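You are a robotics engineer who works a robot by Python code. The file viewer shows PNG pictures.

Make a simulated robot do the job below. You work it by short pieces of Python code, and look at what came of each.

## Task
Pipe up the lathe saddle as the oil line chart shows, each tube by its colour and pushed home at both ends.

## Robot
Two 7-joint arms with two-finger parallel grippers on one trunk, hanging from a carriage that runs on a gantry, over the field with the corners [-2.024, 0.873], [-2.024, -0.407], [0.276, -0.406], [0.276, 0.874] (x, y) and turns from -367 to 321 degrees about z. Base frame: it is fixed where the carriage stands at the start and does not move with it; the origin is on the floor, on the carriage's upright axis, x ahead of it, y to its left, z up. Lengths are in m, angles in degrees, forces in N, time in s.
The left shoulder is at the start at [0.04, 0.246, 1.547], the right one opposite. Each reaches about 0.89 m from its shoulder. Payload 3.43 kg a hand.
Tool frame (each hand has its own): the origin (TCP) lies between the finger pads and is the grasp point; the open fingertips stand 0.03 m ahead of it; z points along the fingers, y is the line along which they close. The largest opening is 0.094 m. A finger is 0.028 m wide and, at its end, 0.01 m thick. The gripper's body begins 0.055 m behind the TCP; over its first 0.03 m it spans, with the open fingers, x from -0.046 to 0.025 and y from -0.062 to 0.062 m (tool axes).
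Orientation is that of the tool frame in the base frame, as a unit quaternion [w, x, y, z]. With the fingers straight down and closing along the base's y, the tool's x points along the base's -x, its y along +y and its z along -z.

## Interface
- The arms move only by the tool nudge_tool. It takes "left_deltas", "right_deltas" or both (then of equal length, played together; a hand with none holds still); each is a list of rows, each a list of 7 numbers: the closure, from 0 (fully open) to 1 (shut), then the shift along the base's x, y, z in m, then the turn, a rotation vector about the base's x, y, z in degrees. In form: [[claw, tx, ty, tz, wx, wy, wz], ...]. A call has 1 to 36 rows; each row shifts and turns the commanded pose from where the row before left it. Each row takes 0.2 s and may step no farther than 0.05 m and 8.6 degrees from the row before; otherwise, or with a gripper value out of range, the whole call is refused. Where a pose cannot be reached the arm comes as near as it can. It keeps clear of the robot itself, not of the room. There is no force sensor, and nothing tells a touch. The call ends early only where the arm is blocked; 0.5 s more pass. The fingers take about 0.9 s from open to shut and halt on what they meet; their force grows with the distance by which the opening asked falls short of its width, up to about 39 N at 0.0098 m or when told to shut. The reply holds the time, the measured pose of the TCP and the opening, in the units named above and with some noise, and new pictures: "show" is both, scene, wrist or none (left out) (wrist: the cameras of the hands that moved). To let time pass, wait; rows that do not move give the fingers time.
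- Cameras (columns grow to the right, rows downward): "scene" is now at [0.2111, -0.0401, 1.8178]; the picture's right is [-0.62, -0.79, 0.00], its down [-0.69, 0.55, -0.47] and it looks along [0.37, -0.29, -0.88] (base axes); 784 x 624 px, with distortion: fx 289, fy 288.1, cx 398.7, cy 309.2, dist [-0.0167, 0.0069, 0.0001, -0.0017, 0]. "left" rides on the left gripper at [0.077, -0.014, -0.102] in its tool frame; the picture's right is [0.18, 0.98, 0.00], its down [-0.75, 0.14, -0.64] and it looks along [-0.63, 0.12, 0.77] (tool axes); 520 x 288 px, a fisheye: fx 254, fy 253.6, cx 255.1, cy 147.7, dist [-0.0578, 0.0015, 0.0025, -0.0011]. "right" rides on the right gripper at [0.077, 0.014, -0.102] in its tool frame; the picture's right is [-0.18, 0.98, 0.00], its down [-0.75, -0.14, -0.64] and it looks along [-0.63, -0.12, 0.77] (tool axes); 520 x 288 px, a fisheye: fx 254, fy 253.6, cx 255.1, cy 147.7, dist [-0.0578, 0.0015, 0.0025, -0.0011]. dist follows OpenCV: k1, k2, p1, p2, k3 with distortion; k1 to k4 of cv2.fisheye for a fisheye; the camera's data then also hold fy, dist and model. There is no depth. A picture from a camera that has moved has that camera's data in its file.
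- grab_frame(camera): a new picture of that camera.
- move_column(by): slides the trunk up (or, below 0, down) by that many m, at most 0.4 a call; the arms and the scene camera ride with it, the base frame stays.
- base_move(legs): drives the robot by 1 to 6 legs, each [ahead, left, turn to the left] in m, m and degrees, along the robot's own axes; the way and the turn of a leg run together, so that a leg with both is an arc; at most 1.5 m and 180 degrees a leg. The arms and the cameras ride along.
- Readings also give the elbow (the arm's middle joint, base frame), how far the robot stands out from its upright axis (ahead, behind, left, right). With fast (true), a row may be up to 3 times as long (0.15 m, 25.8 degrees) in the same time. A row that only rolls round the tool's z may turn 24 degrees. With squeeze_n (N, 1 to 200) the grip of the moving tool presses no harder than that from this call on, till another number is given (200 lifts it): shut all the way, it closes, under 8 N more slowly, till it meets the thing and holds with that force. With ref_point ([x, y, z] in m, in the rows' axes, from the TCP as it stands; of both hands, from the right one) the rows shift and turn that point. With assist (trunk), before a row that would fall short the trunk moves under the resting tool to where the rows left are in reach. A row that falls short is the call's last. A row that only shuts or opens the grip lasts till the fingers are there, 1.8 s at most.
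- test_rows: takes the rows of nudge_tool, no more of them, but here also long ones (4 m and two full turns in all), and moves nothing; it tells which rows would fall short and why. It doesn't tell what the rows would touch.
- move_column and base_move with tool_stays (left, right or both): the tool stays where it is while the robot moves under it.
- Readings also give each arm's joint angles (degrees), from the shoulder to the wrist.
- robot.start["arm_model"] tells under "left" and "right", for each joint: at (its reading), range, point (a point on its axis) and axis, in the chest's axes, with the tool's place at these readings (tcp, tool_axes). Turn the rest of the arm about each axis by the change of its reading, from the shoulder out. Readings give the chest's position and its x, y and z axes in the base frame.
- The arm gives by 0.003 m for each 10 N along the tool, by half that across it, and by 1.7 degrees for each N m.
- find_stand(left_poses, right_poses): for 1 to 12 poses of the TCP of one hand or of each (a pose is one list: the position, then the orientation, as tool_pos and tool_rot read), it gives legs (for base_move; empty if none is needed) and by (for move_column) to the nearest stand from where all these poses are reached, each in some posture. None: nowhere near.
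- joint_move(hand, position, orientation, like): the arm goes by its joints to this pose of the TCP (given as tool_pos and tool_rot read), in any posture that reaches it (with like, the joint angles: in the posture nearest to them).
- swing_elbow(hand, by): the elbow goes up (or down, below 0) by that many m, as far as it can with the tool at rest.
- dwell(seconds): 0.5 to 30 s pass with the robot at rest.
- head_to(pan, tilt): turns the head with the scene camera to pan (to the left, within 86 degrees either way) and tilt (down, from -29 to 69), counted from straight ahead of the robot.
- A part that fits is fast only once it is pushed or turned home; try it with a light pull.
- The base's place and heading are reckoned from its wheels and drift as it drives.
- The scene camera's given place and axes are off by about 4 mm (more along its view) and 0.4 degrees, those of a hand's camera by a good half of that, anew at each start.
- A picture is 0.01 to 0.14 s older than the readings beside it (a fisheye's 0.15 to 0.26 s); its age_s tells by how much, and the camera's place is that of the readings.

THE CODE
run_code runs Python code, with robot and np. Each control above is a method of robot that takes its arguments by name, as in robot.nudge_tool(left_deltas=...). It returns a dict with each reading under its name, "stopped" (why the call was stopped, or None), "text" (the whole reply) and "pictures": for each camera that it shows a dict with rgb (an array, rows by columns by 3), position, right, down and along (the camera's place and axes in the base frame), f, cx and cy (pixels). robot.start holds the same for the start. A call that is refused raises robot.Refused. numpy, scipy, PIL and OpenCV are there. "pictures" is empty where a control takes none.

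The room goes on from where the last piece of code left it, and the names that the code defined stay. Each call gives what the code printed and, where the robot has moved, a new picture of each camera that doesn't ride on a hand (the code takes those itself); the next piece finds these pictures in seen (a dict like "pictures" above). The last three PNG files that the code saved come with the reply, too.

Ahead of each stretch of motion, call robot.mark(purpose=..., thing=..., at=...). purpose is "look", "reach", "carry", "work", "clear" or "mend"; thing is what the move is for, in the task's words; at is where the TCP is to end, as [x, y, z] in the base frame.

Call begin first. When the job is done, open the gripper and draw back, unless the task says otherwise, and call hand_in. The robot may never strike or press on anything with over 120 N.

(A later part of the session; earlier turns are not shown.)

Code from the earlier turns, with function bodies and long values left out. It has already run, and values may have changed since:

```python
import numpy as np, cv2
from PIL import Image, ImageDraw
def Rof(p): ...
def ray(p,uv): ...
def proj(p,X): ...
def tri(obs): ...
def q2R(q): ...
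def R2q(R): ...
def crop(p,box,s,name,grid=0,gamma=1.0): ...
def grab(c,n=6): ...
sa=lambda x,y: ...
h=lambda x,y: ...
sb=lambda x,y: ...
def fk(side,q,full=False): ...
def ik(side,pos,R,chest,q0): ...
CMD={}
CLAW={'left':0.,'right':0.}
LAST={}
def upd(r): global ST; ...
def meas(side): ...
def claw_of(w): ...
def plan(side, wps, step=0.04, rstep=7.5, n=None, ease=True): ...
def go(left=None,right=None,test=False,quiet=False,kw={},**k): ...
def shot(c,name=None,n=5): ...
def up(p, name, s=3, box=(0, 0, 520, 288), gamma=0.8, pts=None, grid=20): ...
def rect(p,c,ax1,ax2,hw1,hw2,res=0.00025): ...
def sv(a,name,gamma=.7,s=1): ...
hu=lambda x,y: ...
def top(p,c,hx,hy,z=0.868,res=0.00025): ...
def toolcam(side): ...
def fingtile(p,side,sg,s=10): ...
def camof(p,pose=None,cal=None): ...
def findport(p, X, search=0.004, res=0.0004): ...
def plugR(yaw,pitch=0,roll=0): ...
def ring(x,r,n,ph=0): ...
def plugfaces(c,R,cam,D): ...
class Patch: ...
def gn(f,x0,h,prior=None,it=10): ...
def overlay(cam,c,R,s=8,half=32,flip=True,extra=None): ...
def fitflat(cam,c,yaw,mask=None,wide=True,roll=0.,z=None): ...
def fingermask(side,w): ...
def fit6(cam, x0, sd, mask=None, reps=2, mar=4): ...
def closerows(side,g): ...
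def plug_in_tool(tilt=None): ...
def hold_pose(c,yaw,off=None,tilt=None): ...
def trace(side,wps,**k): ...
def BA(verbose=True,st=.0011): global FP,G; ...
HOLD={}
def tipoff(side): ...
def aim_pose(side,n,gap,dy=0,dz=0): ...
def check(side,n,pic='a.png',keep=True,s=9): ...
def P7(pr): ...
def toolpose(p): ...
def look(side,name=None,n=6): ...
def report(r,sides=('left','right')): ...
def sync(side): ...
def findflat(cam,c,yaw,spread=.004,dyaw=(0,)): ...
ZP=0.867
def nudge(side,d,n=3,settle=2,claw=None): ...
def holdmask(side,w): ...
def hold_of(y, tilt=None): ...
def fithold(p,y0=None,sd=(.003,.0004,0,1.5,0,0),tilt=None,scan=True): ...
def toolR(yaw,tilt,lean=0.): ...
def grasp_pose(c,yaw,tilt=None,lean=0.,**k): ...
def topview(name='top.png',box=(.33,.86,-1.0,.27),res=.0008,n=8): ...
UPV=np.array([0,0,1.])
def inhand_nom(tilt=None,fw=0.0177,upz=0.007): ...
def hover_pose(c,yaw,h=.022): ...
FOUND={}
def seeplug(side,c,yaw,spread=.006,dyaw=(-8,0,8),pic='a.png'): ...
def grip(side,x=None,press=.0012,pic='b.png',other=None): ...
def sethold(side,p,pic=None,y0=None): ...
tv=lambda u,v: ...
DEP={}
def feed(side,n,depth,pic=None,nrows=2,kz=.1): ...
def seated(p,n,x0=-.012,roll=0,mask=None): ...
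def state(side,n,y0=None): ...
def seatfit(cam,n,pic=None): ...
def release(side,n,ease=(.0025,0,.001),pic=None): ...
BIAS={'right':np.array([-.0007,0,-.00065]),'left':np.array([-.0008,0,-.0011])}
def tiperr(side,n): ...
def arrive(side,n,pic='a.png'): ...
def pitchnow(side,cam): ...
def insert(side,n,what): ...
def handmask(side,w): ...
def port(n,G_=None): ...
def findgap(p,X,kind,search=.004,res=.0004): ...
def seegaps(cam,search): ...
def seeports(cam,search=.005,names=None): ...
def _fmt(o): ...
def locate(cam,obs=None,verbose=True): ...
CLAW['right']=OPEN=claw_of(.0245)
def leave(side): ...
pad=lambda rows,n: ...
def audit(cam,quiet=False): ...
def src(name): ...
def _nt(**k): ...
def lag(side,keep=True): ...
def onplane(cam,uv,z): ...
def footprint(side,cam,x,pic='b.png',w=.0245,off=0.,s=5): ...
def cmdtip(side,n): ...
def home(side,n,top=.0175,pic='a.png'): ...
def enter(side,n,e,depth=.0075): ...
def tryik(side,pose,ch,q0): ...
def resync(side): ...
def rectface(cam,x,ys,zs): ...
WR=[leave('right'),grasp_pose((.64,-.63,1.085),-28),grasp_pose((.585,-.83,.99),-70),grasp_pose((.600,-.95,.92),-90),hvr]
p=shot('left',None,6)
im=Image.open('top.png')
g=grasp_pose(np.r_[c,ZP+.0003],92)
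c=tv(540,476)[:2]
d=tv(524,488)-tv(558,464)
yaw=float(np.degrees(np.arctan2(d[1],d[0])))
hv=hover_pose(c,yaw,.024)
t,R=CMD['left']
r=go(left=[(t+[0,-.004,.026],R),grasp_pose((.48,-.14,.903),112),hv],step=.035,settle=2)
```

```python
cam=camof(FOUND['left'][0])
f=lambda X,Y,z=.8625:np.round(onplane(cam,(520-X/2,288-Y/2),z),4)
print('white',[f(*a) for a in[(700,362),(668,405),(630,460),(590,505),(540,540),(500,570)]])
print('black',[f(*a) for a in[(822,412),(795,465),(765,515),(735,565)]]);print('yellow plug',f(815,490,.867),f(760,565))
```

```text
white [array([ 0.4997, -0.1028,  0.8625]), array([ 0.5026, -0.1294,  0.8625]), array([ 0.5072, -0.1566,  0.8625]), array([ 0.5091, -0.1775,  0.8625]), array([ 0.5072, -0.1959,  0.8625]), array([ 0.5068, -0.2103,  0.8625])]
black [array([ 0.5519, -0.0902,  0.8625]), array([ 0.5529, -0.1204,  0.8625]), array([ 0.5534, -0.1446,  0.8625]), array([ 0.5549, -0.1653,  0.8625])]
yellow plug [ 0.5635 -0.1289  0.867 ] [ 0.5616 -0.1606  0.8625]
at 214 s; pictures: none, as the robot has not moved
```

```python
y=grip('left',pic=None);resync('left')
assert .012<LAST['left_grip_width']<.0152
g=grasp_pose(np.r_[.531,-.152,ZP+.0005],92)
robot.mark(purpose='mend',thing='orange tube',at=list(map(float,g[0])))
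r=go(left=[grasp_pose((.474,-.161,.892),119),grasp_pose((.505,-.158,.91),105),grasp_pose((.533,-.153,.89),92),g],step=.025,settle=2)
cam=look('left');up(cam,'a.png');S=topview()
```

```text
left t 215.6 pos [ 0.4778 -0.1692  0.8923] err mm [1.5 0.5 1. ] rot [ 0.1  0.1 -0.2] w 0.0144 q [-19, 11, -28, 86, 25, -75, 128]
hold fw/left mm [-2.3  1.5] yaw 2.3 fit 4.1 | with pitch: fw -2.9 pitch -2.2
left t 217.6 pos [ 0.5314 -0.1615  0.8946] err mm [-0.   2.4  1.6] rot [0.3 0.1 0.1] w 0.0144 q [-12, 17, -34, 84, 12, -73, 118]
at 218 s; pictures: scene, a.png, top.png
```

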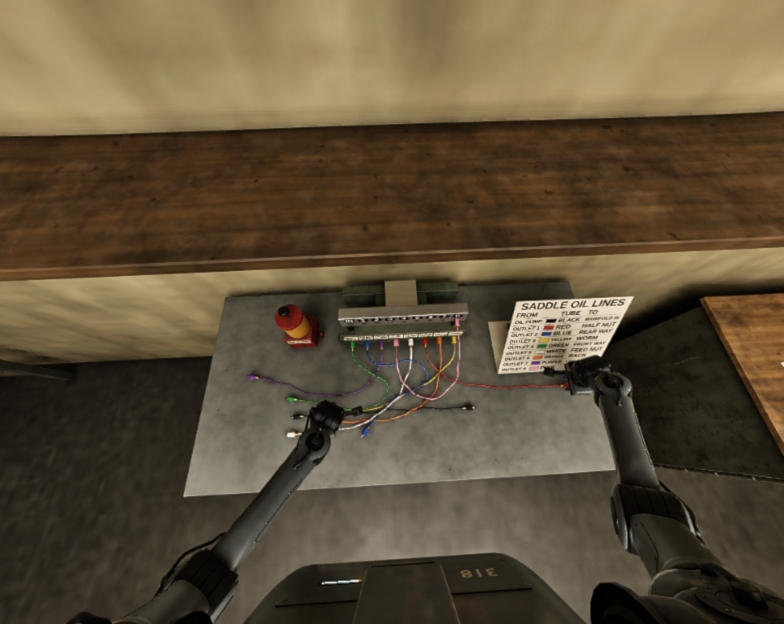

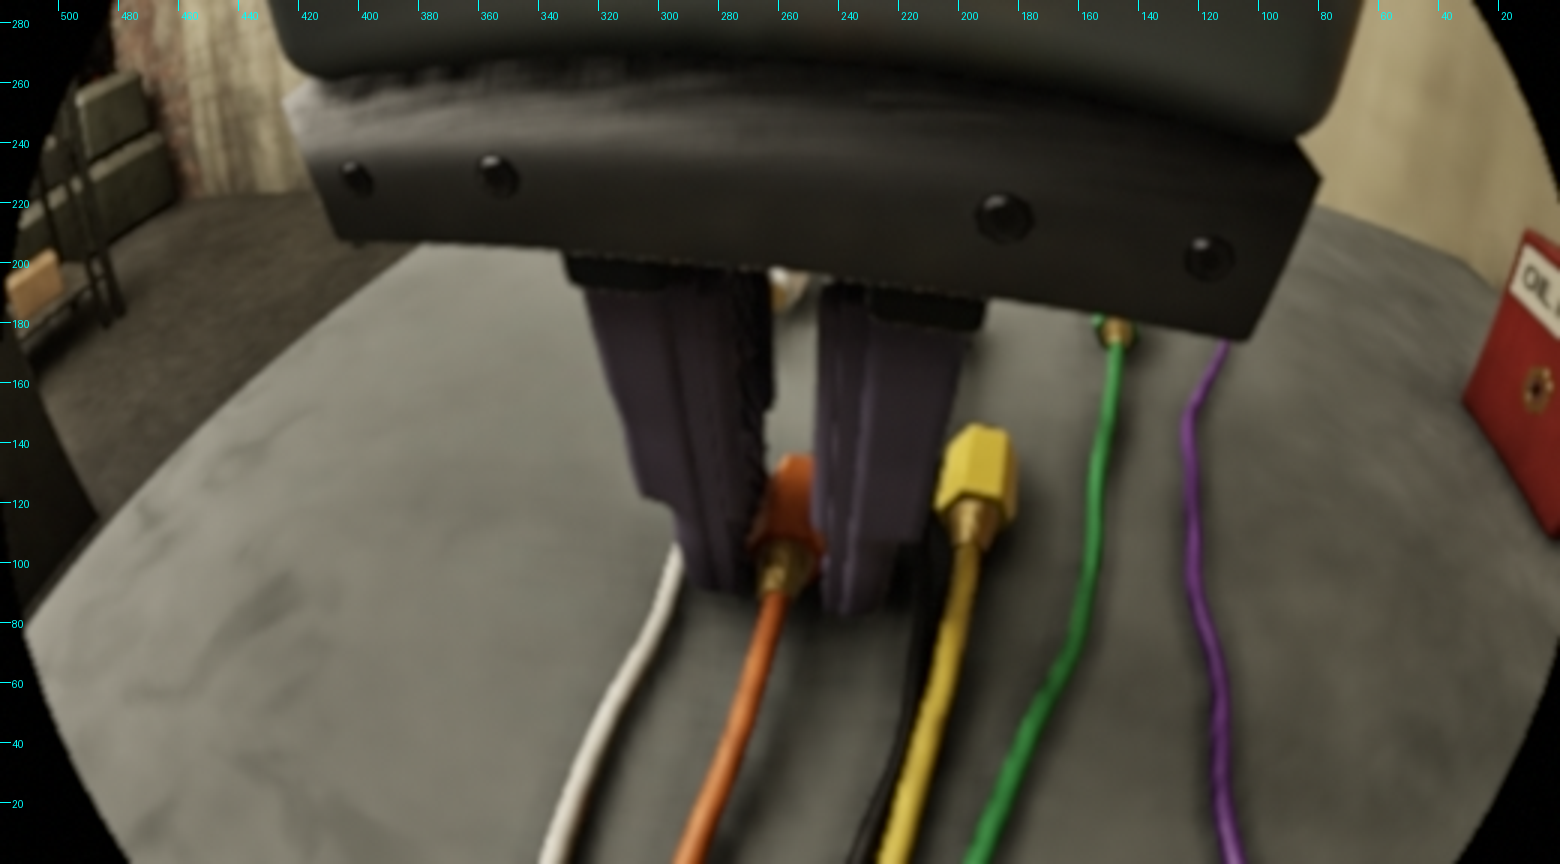

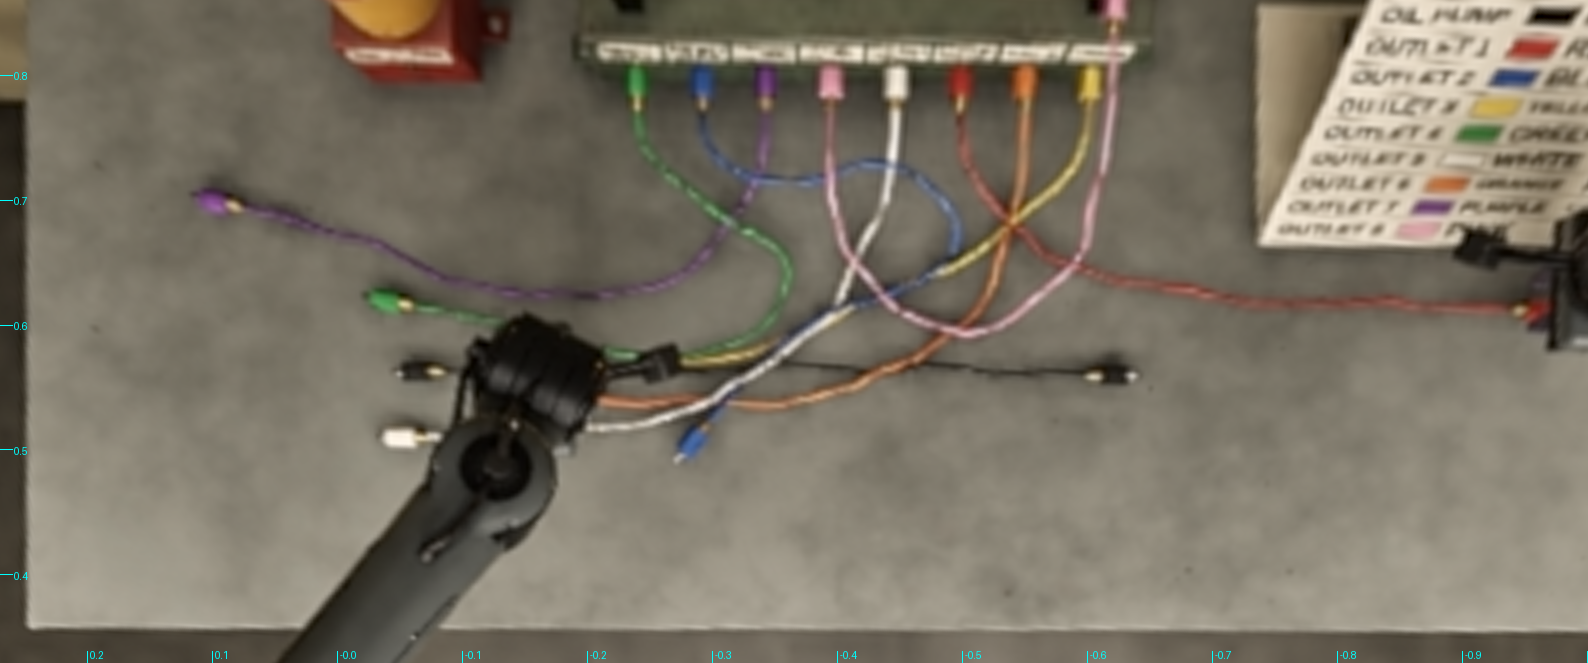

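```python
c=tv(400,437)[:2];yaw=92;print(c);c=np.array([.5025,-.0495]);hv=hover_pose(c,yaw,.024)
robot.mark(purpose='reach',thing='white tube',at=list(map(float,hv[0])))
c1=claw_of(.0205);r=robot.nudge_tool(left_deltas=[[c1,0,0,0,0,0,0]]*2);upd(r);CLAW['left']=c1;resync('left')
t,R=CMD['left']
r=go(left=[(t+[0,0,.024],R,c1),(*grasp_pose((.507,-.07,.903),92),OPEN),hv],step=.035,settle=2)
lag('left')
x=seeplug('left',c,yaw,.006,(-6,0,6))
```

```text
[ 0.5034 -0.049 ]
left t 219.9 pos [ 0.5044 -0.06    0.9169] err mm [1.5 1.4 0.4] rot [-0.4 -0.2 -0.1] w 0.0244 q [-24, 20, -14, 93, 1, -70, 112]
   lag left [0.2 0.5 0.4] mean [-0.8 -0.4  0.1] 3
plug [ 0.5028 -0.0499  0.867  85.2654] fit 2.26 | free pitch/roll [4.3 3.6] 1.96
at 220 s; pictures: scene, a.png
```

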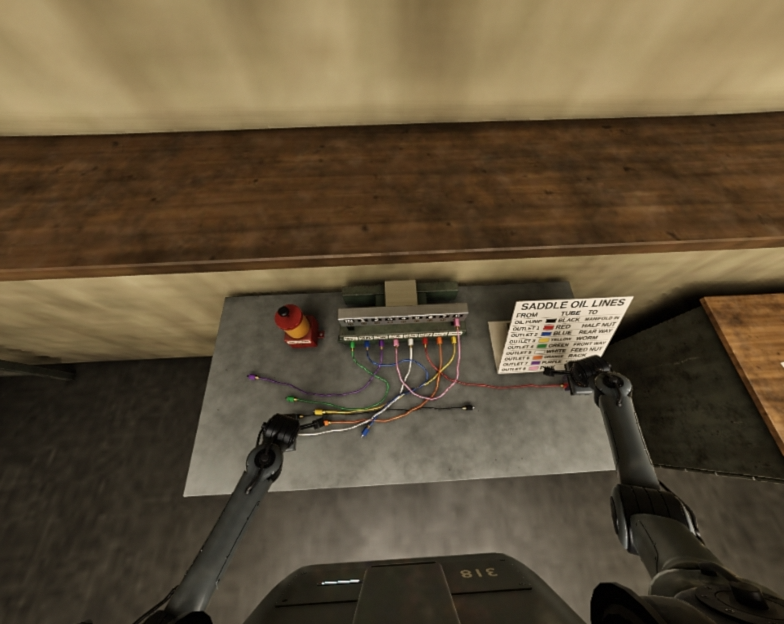

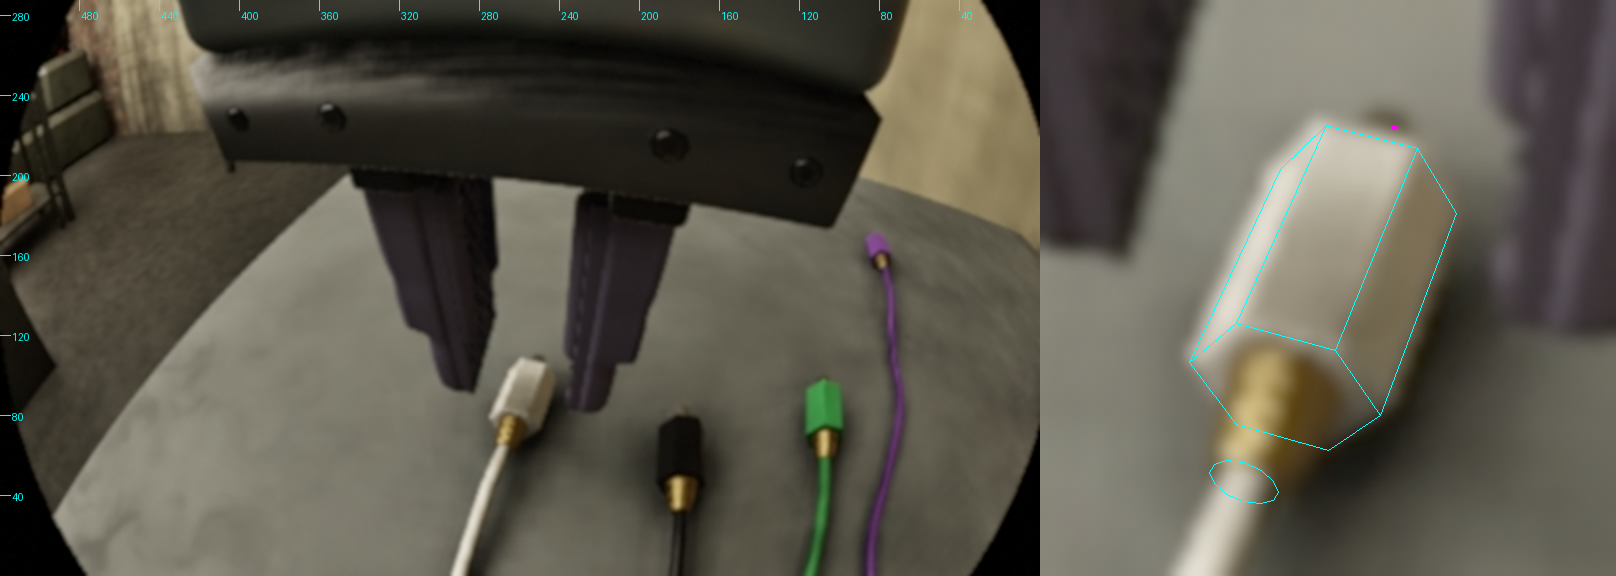

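```python
side='left';n='M5'
y=grip(side,pic='b.png');resync('left')
assert .0135<LAST['left_grip_width']<.0152 and abs(y[0])<.003
W=[grasp_pose((.501,-.058,.90),85),grasp_pose((.50,-.14,1.035),72),grasp_pose((.57,-.27,1.115),44),grasp_pose((.68,-.41,1.095),10),aim_pose(side,n,.03,dz=.016),aim_pose(side,n,.008)]
robot.mark(purpose='carry',thing='white tube',at=list(map(float,aim_pose(side,n,.008)[0])))
r=go(left=W,step=.035,settle=2)
lag(side);cam=arrive(side,n);audit(cam);S=topview()
```

```text
left t 221.8 pos [ 0.5009 -0.0615  0.8923] err mm [-0.9  0.3  1. ] rot [ 0.2  0.  -0.2] w 0.0147 q [-22, 22, -19, 88, 2, -65, 109]
hold fw/left mm [1.  0.2] yaw -1.9 fit 3.9 | with pitch: fw 1.0 pitch 0.0
left t 226.6 pos [ 0.7581 -0.4566  1.0683] err mm [ 0.4 -0.2 -0.9] rot [-0.2 -0.3 -0.3] w 0.0147 q [26, -6, -45, 67, -20, -78, 66]
   lag left [-0.4 -0.5 -0.8] mean [-0.7 -0.4 -0.1] 4
 [M0 M1 M2 M3 M7 N1 N2 N6 N7] d [0.  0.7 0.6] res 0.1 L121 tip-port mm [-7.4 -0.3  0.3] axis yaw/pitch [-0.2  0.2] w 0.0147
hold fw/left mm [1.2 0.4] yaw 0.5 fit 2.9 | with pitch: fw 0.5 pitch -2.6
tip-port [-7.3 -0.3  0.3]
audit {'M8': np.float64(-11.5), 'S3': np.float64(-10.9), 'S4': np.float64(-11.4)}
at 227 s; pictures: scene, b.png, a.png, top.png
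```

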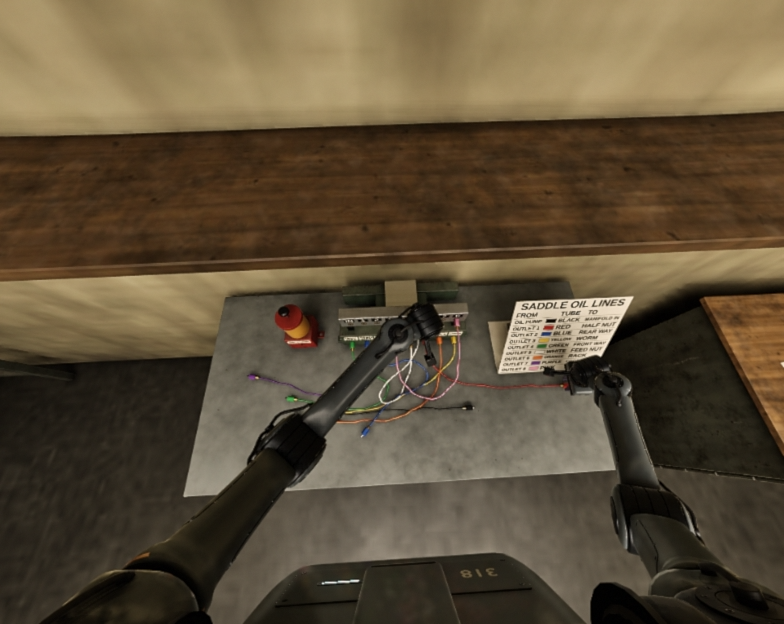

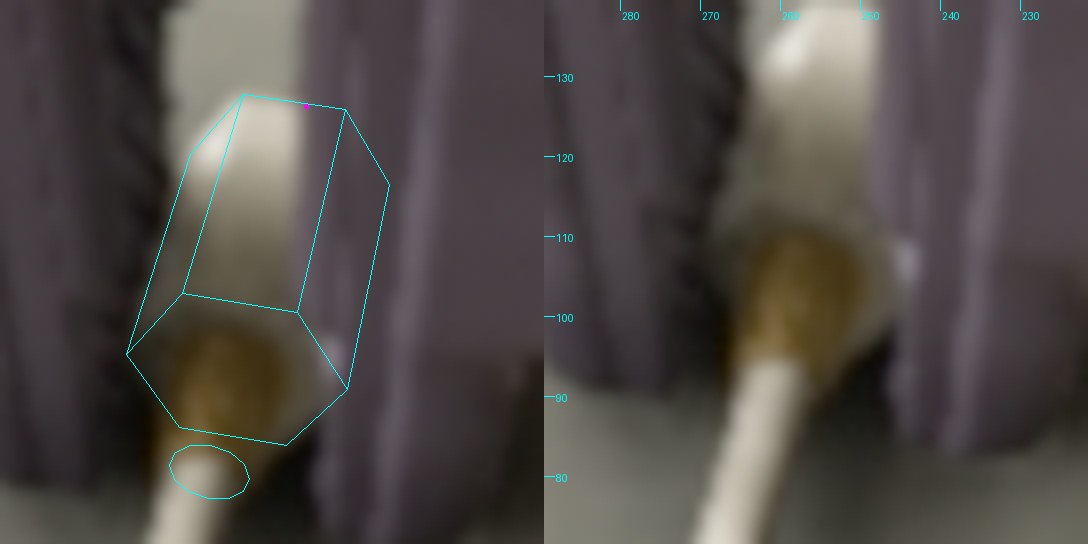

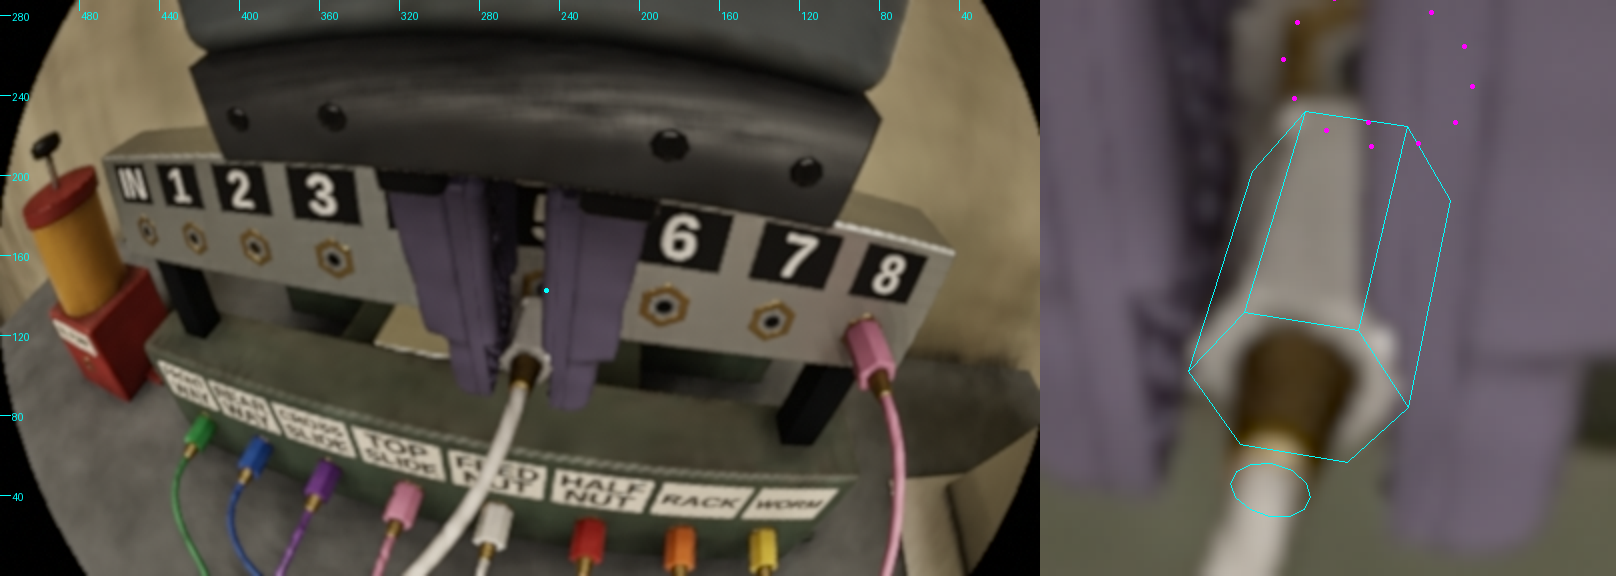

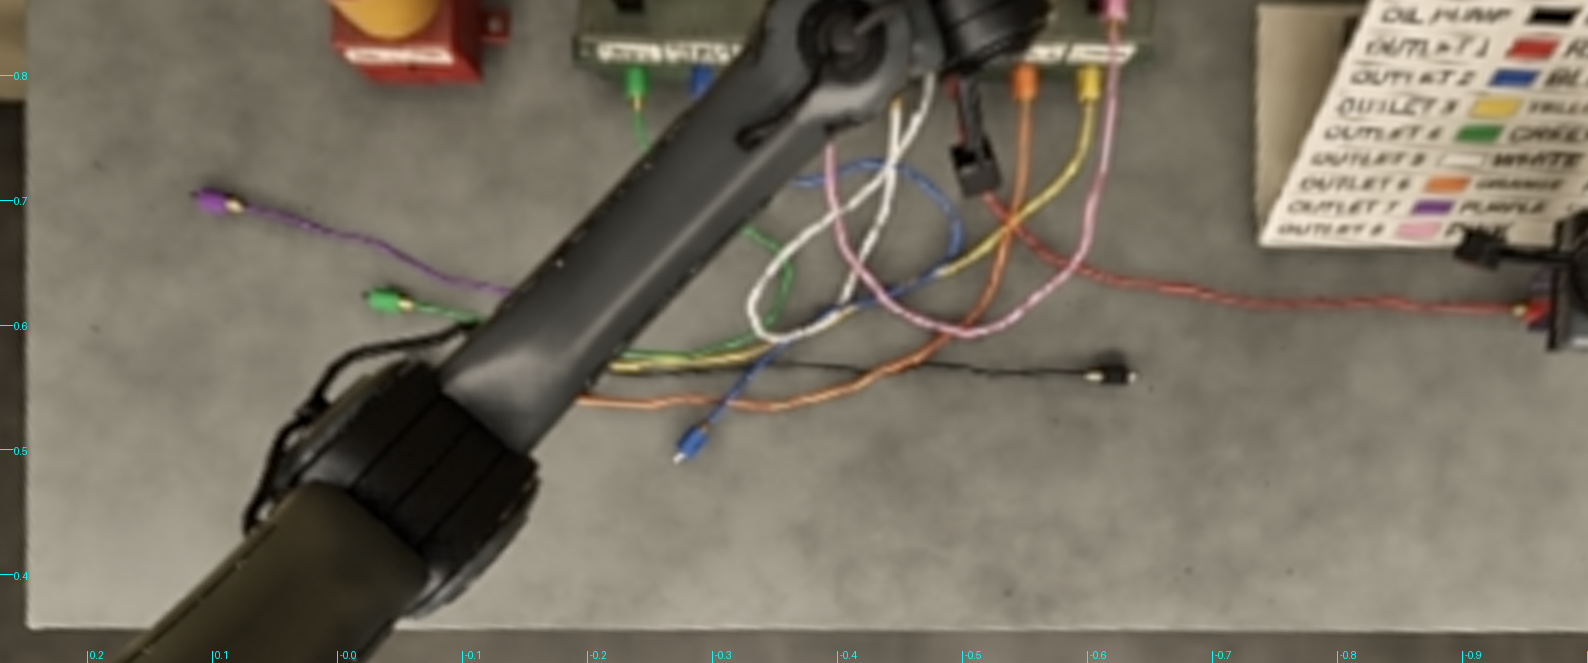

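```python
c0=tipoff(side).copy();HOLD[side]=hold_of(np.r_[.00085+BIAS[side][0],BIAS[side][1:],0,-1.3,0]);print(np.round(CMD[side][1]@(tipoff(side)-c0)*1000,2))
x=insert(side,n,'white tube into outlet 5');CLAW[side]=OPEN;lag(side)
```

```text
[-0.3   0.   -0.43]
 [M0 M1 M2 M3 M7 N1 N2 N6 N7] d [-0.3  0.1 -0. ] res 0.1 L122 tip-port mm [-2.4 -0.1 -1.1] axis yaw/pitch [ 0.2 -0.1] w 0.0147
 [M0 M1 M2 M3 M7 N1 N2 N6 N7] d [-0.2 -0.1  0.3] res 0.1 L123 tip-port mm [-1.9 -0.2 -1.1] axis yaw/pitch [ 0.3 -0.3] w 0.0147
 [M0 M1 M2 M3 M7 N1 N2 N6 N7] d [-0.2 -0.2  0.5] res 0.1 L124 tip-port mm [-1.7 -0.1 -1. ] axis yaw/pitch [ 0.2 -0.5] w 0.0147
 [M0 M1 M2 M3 M6 M7 N1 N2 N6 N7] d [-0.2  0.3  0.5] res 0.1 L125 tip-port mm [ 2.6 -0.1 -1.1] axis yaw/pitch [ 0. -1.] w 0.0147
   pitch -1.2 -1.0 slip -0.0
   cmd tip [7.3 0.2 2.7]
 [M0 M1 M2 M3 M6 M7 N1 N2 N3 N6 N7] d [-0.5 -0.1  0.2] res 0.2 L126 tip-port mm [ 7.2 -0.1 -1. ] axis yaw/pitch [ 0.  -1.6] w 0.0147
   pitch -2.8 slip -0.8
 [M0 M1 M2 M3 M6 M7 N1 N2 N3 N6 N7] d [-0.6  0.6  0.7] res 0.1 L127 tip-port mm [ 7.2 -0.1 -1. ] axis yaw/pitch [-0.1 -1.9] w 0.0147
   pitch -1.5 slip -0.7
Traceback (most recent call last):
  File "code130", line 2, in <module>
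    x=insert(side,n,'white tube into outlet 5');CLAW[side]=OPEN;lag(side)
AssertionError: not home
at 232 s; pictures: scene, a.png
```

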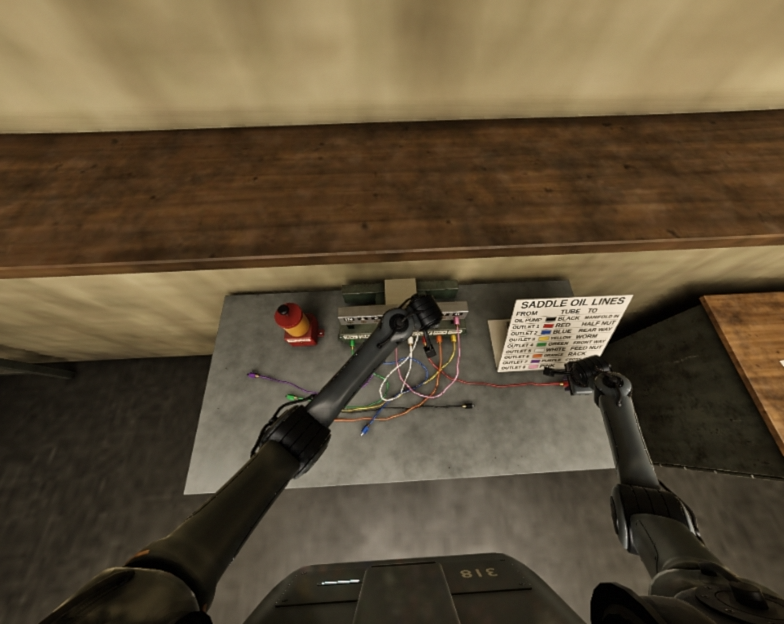

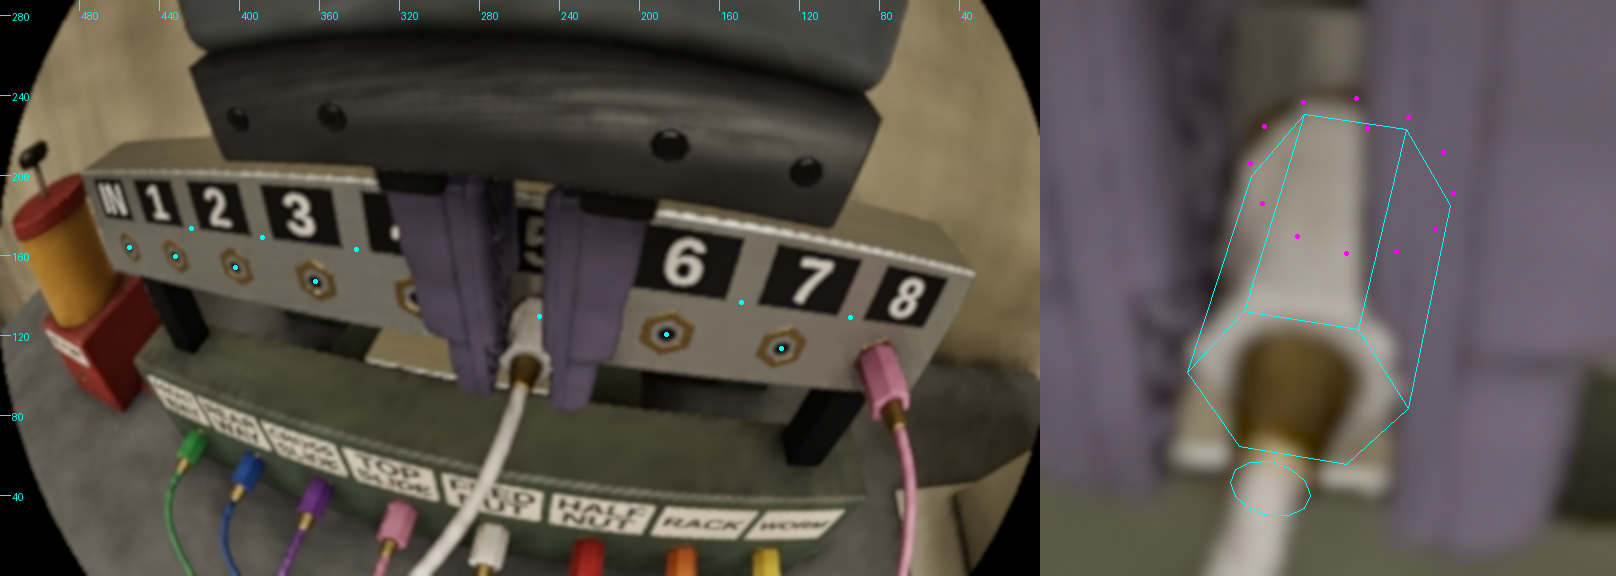

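```python
def pullrel(side,n,pic='a.png'):
    cam,e=check(side,n,pic=None,keep=False);d0=e[0];ct=cmdtip(side,n)
    d=np.array([d0-.0025,e[1],e[2]-.0004])-ct;d[1]=np.clip(d[1],-.001,.001) if abs(d[1])>.001 else 0;print('   back by',np.round(d*1000,1))
    nudge(side,d,n=3,settle=2)
    cam,e=check(side,n,pic=pic,keep=False);print('   under light pull moved',round((e[0]-d0)*1000,1),'cmd tip',np.round(cmdtip(side,n)*1000,1))
    assert e[0]>d0-.0007,'came out'
    x=release(side,n,ease=(.0012,0,.0006),pic=pic);CLAW[side]=OPEN;lag(side);return x
x=pullrel(side,n)
```

```text
[M0 M1 M2 M3 M6 M7 N1 N2 N3 N6 N7] d [-0.6  0.6  0.7] res 0.1 L128 tip-port mm [ 7.3 -0.1 -1. ] axis yaw/pitch [-0.1 -1.9] w 0.0147
   back by [-15.3   0.   -7.7]
 [M0 M1 M2 M3 M6 M7 N1 N2 N3 N6 N7] d [0.  1.  0.1] res 0.1 L129 tip-port mm [ 7.3 -0.1 -0.9] axis yaw/pitch [ 0.2 -0. ] w 0.0147
   under light pull moved 0.1 cmd tip [ 5.6  0.2 -0.4]
 [M0 M1 M2 M3 M7 N1 N2 N6 N7] d [-0.6  0.2 -0. ] res 0.1 L130 tip-port mm [7.4 0.8 0.3] axis yaw/pitch [0.2 0. ] w 0.0245
seat M5 [-10.52   0.18  -0.62] [-0.2  0.8  1.2] 2.08
   lag left [ 0.2 -0.1 -0.2] mean [-0.5 -0.4 -0.1] 5
at 234 s; pictures: scene, a.png
```

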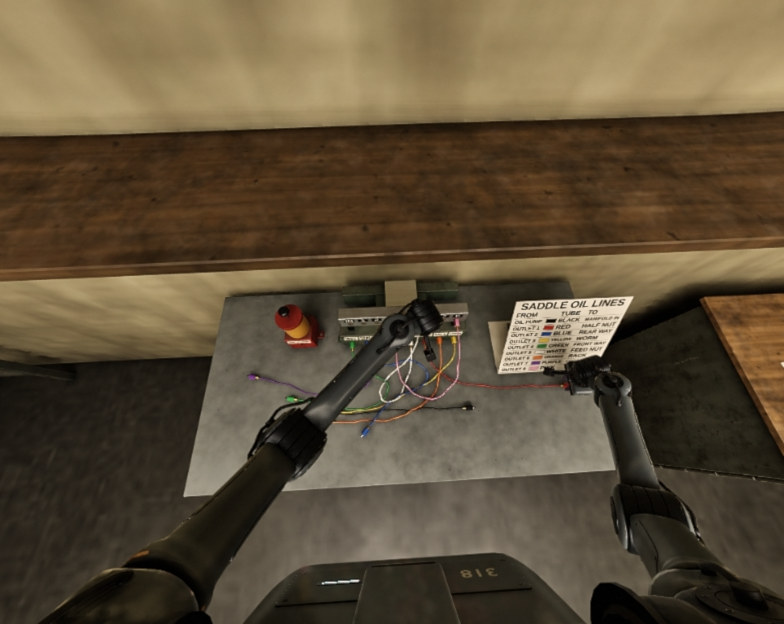

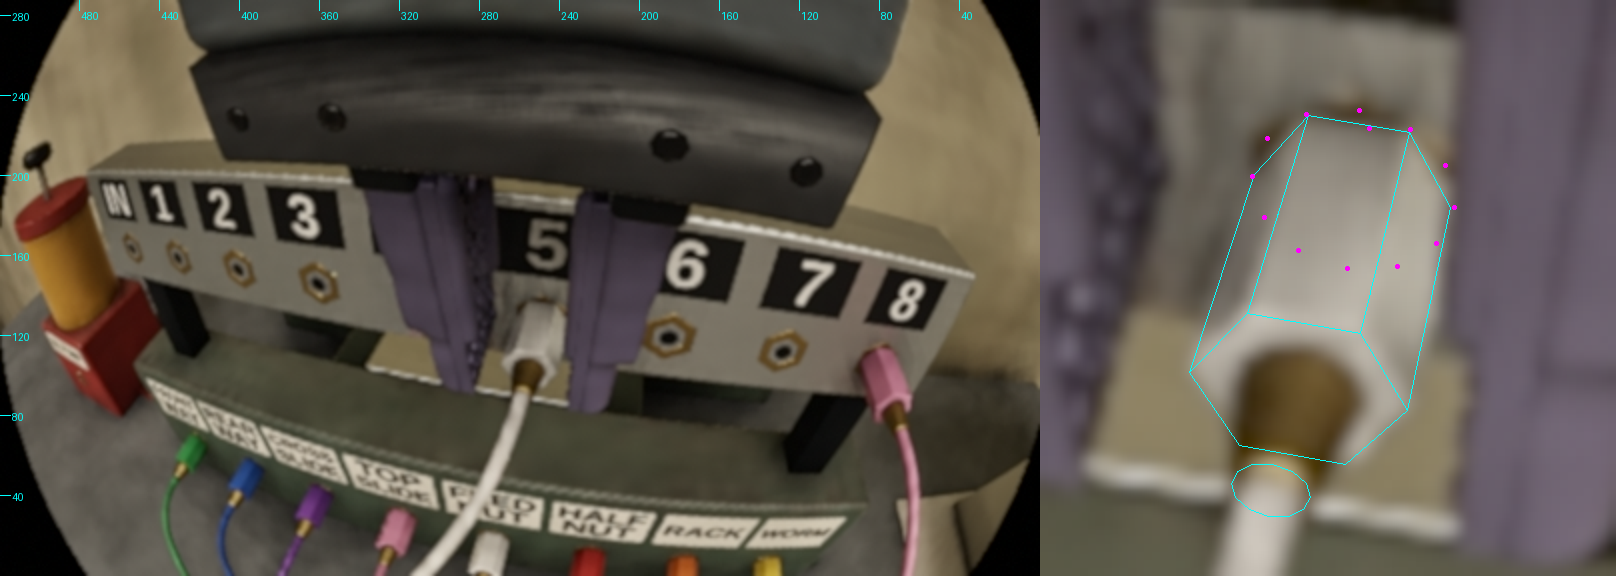

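```python
code='''
def home(side,n,top=.0175,pic='a.png',z0=0.):
    ct=cmdtip(side,n);print('   cmd tip',np.round(ct*1000,1))
    d=top-float(np.clip(ct[0],DEP[side]-.002,DEP[side]+.003));dzn=float(np.clip(z0+.0034-ct[2],.001,.0035))
    rows=[[1.,d/3,0,dzn*.5,0,0,0]]+[[1.,d/3,0,dzn/4,0,0,0]]*2+[[1.,0,0,0,0,0,0]]*2
    r=robot.nudge_tool(**{side+'_deltas':rows});upd(r);DEP[side]=top
    if r['stopped'] or 'out of reach' in r['text']: print(r['text']);raise RuntimeError('short')
    cam,e=check(side,n,pic=pic,keep=False);p1,sl=pitchnow(side,cam);print('   pitch',round(p1,1),'slip',round(sl*1000,1))
    assert e[0]+min(sl,0)>.0055,'not home'
    for k in range(2):
        d0=e[0];nudge(side,np.array([.003,0,.0013]),n=1,settle=2);top+=.003;DEP[side]=top
        cam,e=check(side,n,pic=pic,keep=False)
        if e[0]-d0<.0005: break
    p1,sl=pitchnow(side,cam);print('   pitch',round(p1,1),'slip',round(sl*1000,1))
    assert e[0]+min(sl,0)>.0062,'not home'
    return pullrel(side,n,pic)
'''
open('lib22.py','w').write(code);exec(code)
c=tv(692,441)[:2];d=tv(679,460)-tv(707,425);yaw=float(np.degrees(np.arctan2(d[1],d[0])));print(c,yaw)
hv=hover_pose(c,yaw,.024);resync('left');c1=claw_of(.021)
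robot.mark(purpose='reach',thing='blue tube',at=list(map(float,hv[0])))
r=go(left=[leave('left'),grasp_pose((.68,-.42,1.085),22),grasp_pose((.55,-.31,1.03),90),(*grasp_pose(np.r_[c+[.003,0],.925],yaw-8),c1),hv],step=.04,rstep=8.2,settle=2)
lag('left')
x=seeplug('left',c,yaw,.008,(-10,0,10));footprint('left',camof(FOUND['left'][0]),x,w=.021)
```

```text
[ 0.5002 -0.2826] 141.34019174590998
left t 238.8 pos [ 0.5093 -0.2887  0.9175] err mm [-0.2  1.3  1. ] rot [-0.1 -0.5 -0.1] w 0.0214 q [-9, 3, -39, 79, 33, -84, 149]
   lag left [-0.7  1.   0.9] mean [-0.5 -0.1  0. ] 6
plug [  0.4978  -0.2806   0.867  139.5364] fit 1.63 | free pitch/roll [-1.3 -0.7] 1.57
at 239 s; pictures: scene, a.png, b.png
```

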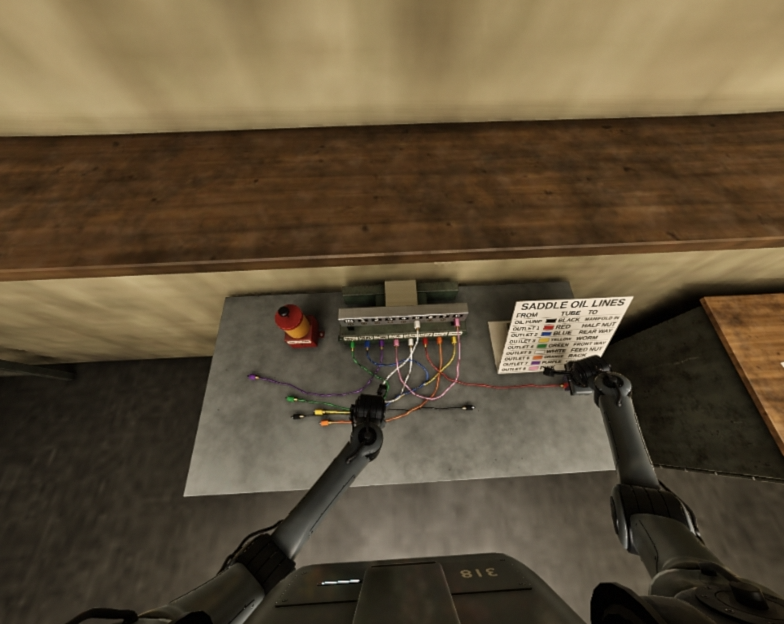

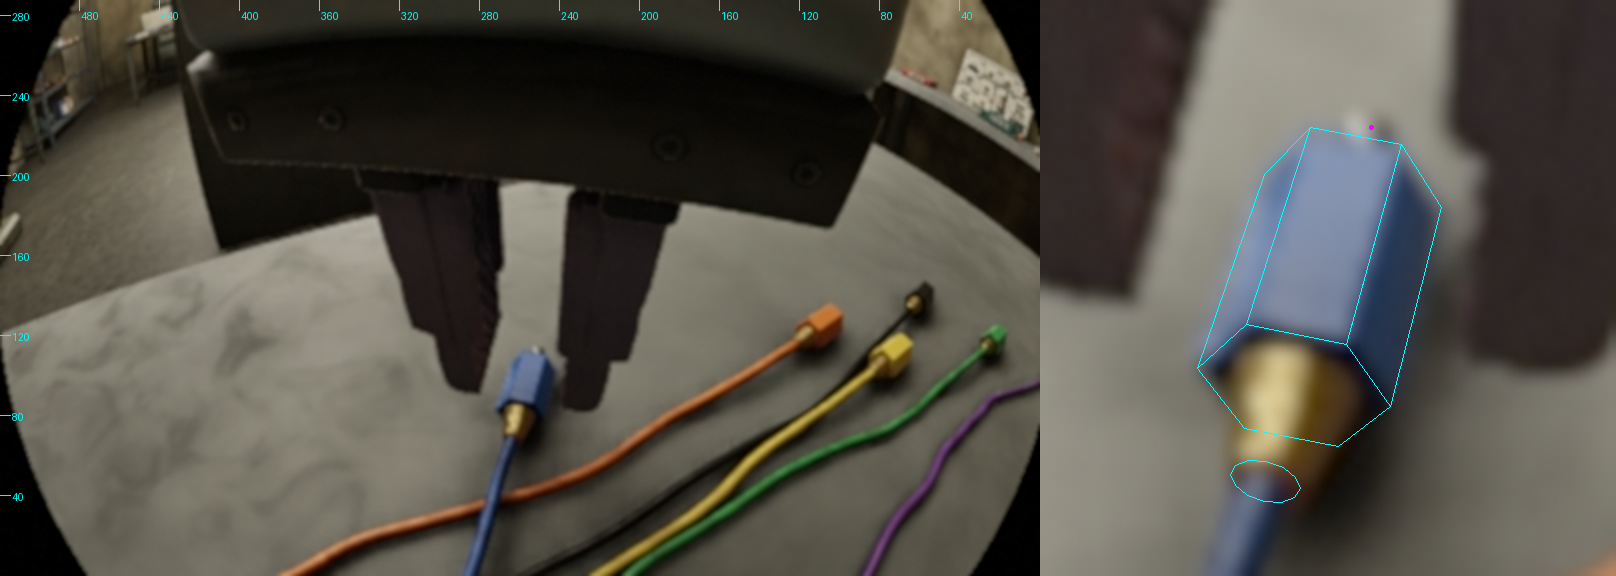

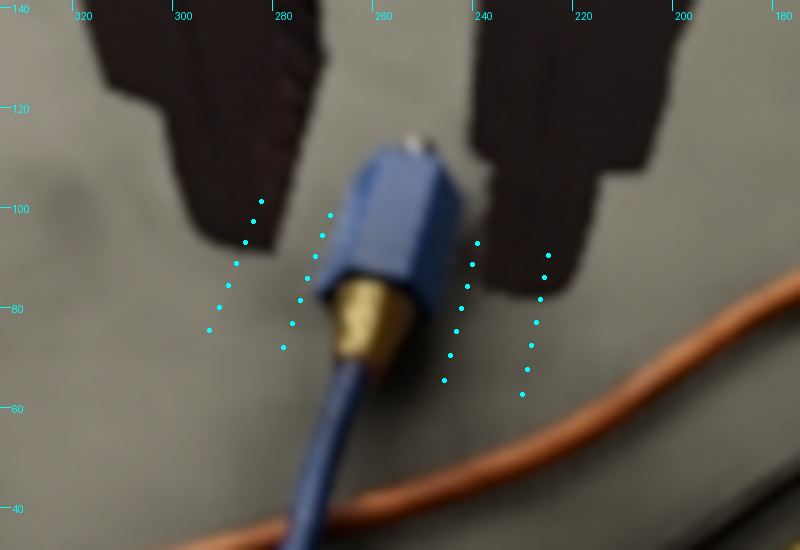

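```python
code='''
def grip(side,x=None,press=.0012,pic='b.png'):
    cam,x0=FOUND[side];x=x0 if x is None else x;CMD[side]=cam['tp'];resync(side)
    g=grasp_pose(np.r_[x[:2],ZP-press],x[3])
    rows,end,_=plan(side,[(g[0]+.008*UPV,g[1]),g],n=4);c=CLAW[side]
    r=robot.nudge_tool(**{side+'_deltas':rows+[[c,0,0,0,0,0,0]]+[[1.,0,0,0,0,0,0]]*2});upd(r);CMD[side]=end;CLAW[side]=1.;report(r,[side])
    p=shot(side,None,8);y=sethold(side,p,pic);return y
'''
open('lib23.py','w').write(code);exec(code)
side='left';n='M2'
robot.mark(purpose='reach',thing='blue tube',at=[float(v) for v in grasp_pose(FOUND[side][1][:3],FOUND[side][1][3])[0]])
y=grip(side,pic='b.png');resync('left')
W=[grasp_pose((.488,-.272,.892),138),grasp_pose((.43,-.215,.96),118),grasp_pose((.50,-.235,1.075),75),grasp_pose((.66,-.315,1.10),18),aim_pose(side,n,.03,dz=.016),aim_pose(side,n,.008)]
go(left=W,step=.035,settle=2,test=True)
```

```text
left t 240.8 pos [ 0.5077 -0.2882  0.8913] err mm [0.8 0.1 0. ] rot [0.1 0.3 0.1] w 0.0146 q [-8, 0, -36, 73, 30, -79, 147]
hold fw/left mm [-0.9  0.1] yaw -1.2 fit 3.8 | with pitch: fw -1.2 pitch -1.2
26 rows: every row is in reach
at 241 s; pictures: scene, b.png
```

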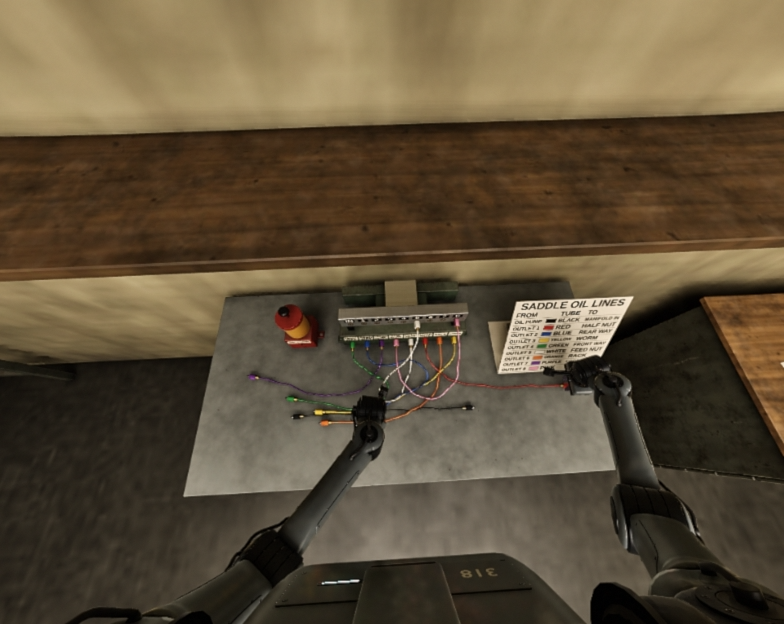

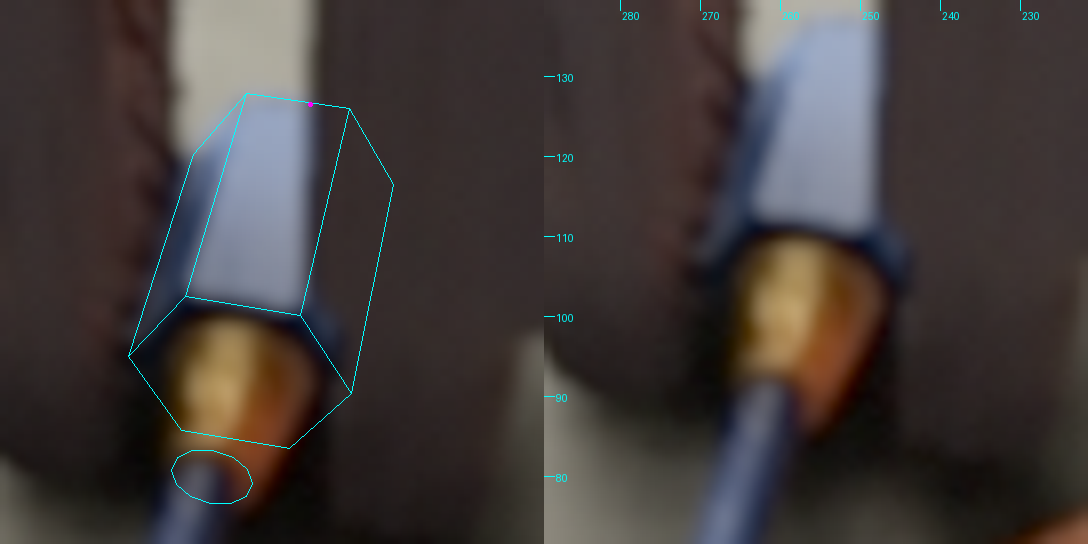

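```python
robot.mark(purpose='carry',thing='blue tube',at=list(map(float,aim_pose(side,n,.008)[0])))
r=go(left=W,step=.035,settle=2)
lag(side);cam=arrive(side,n);audit(cam);S=topview()
```

```text
left t 246.1 pos [ 0.7597 -0.3355  1.0685] err mm [ 0.5  0.9 -0.7] rot [-0.1 -0.4  0.3] w 0.0146 q [14, 3, -31, 83, -14, -81, 46]
   lag left [-0.1  0.8 -0.7] mean [-0.5 -0.  -0.1] 7
 [M0 M3 M4 M6 M7 N3 N4 N5 N6] d [-0.5  0.8  0.1] res 0.1 L132 tip-port mm [-7.6  1.5 -0.3] axis yaw/pitch [0.4 0.3] w 0.0146
hold fw/left mm [-0.8  0.4] yaw 1.1 fit 6.0 | with pitch: fw -0.8 pitch 0.0
tip-port [-7.5  1.5 -0.3]
audit {'M5': np.float64(-11.1), 'S0': np.float64(-12.0), 'S1': np.float64(-11.8)}
at 246 s; pictures: scene, a.png, top.png
```

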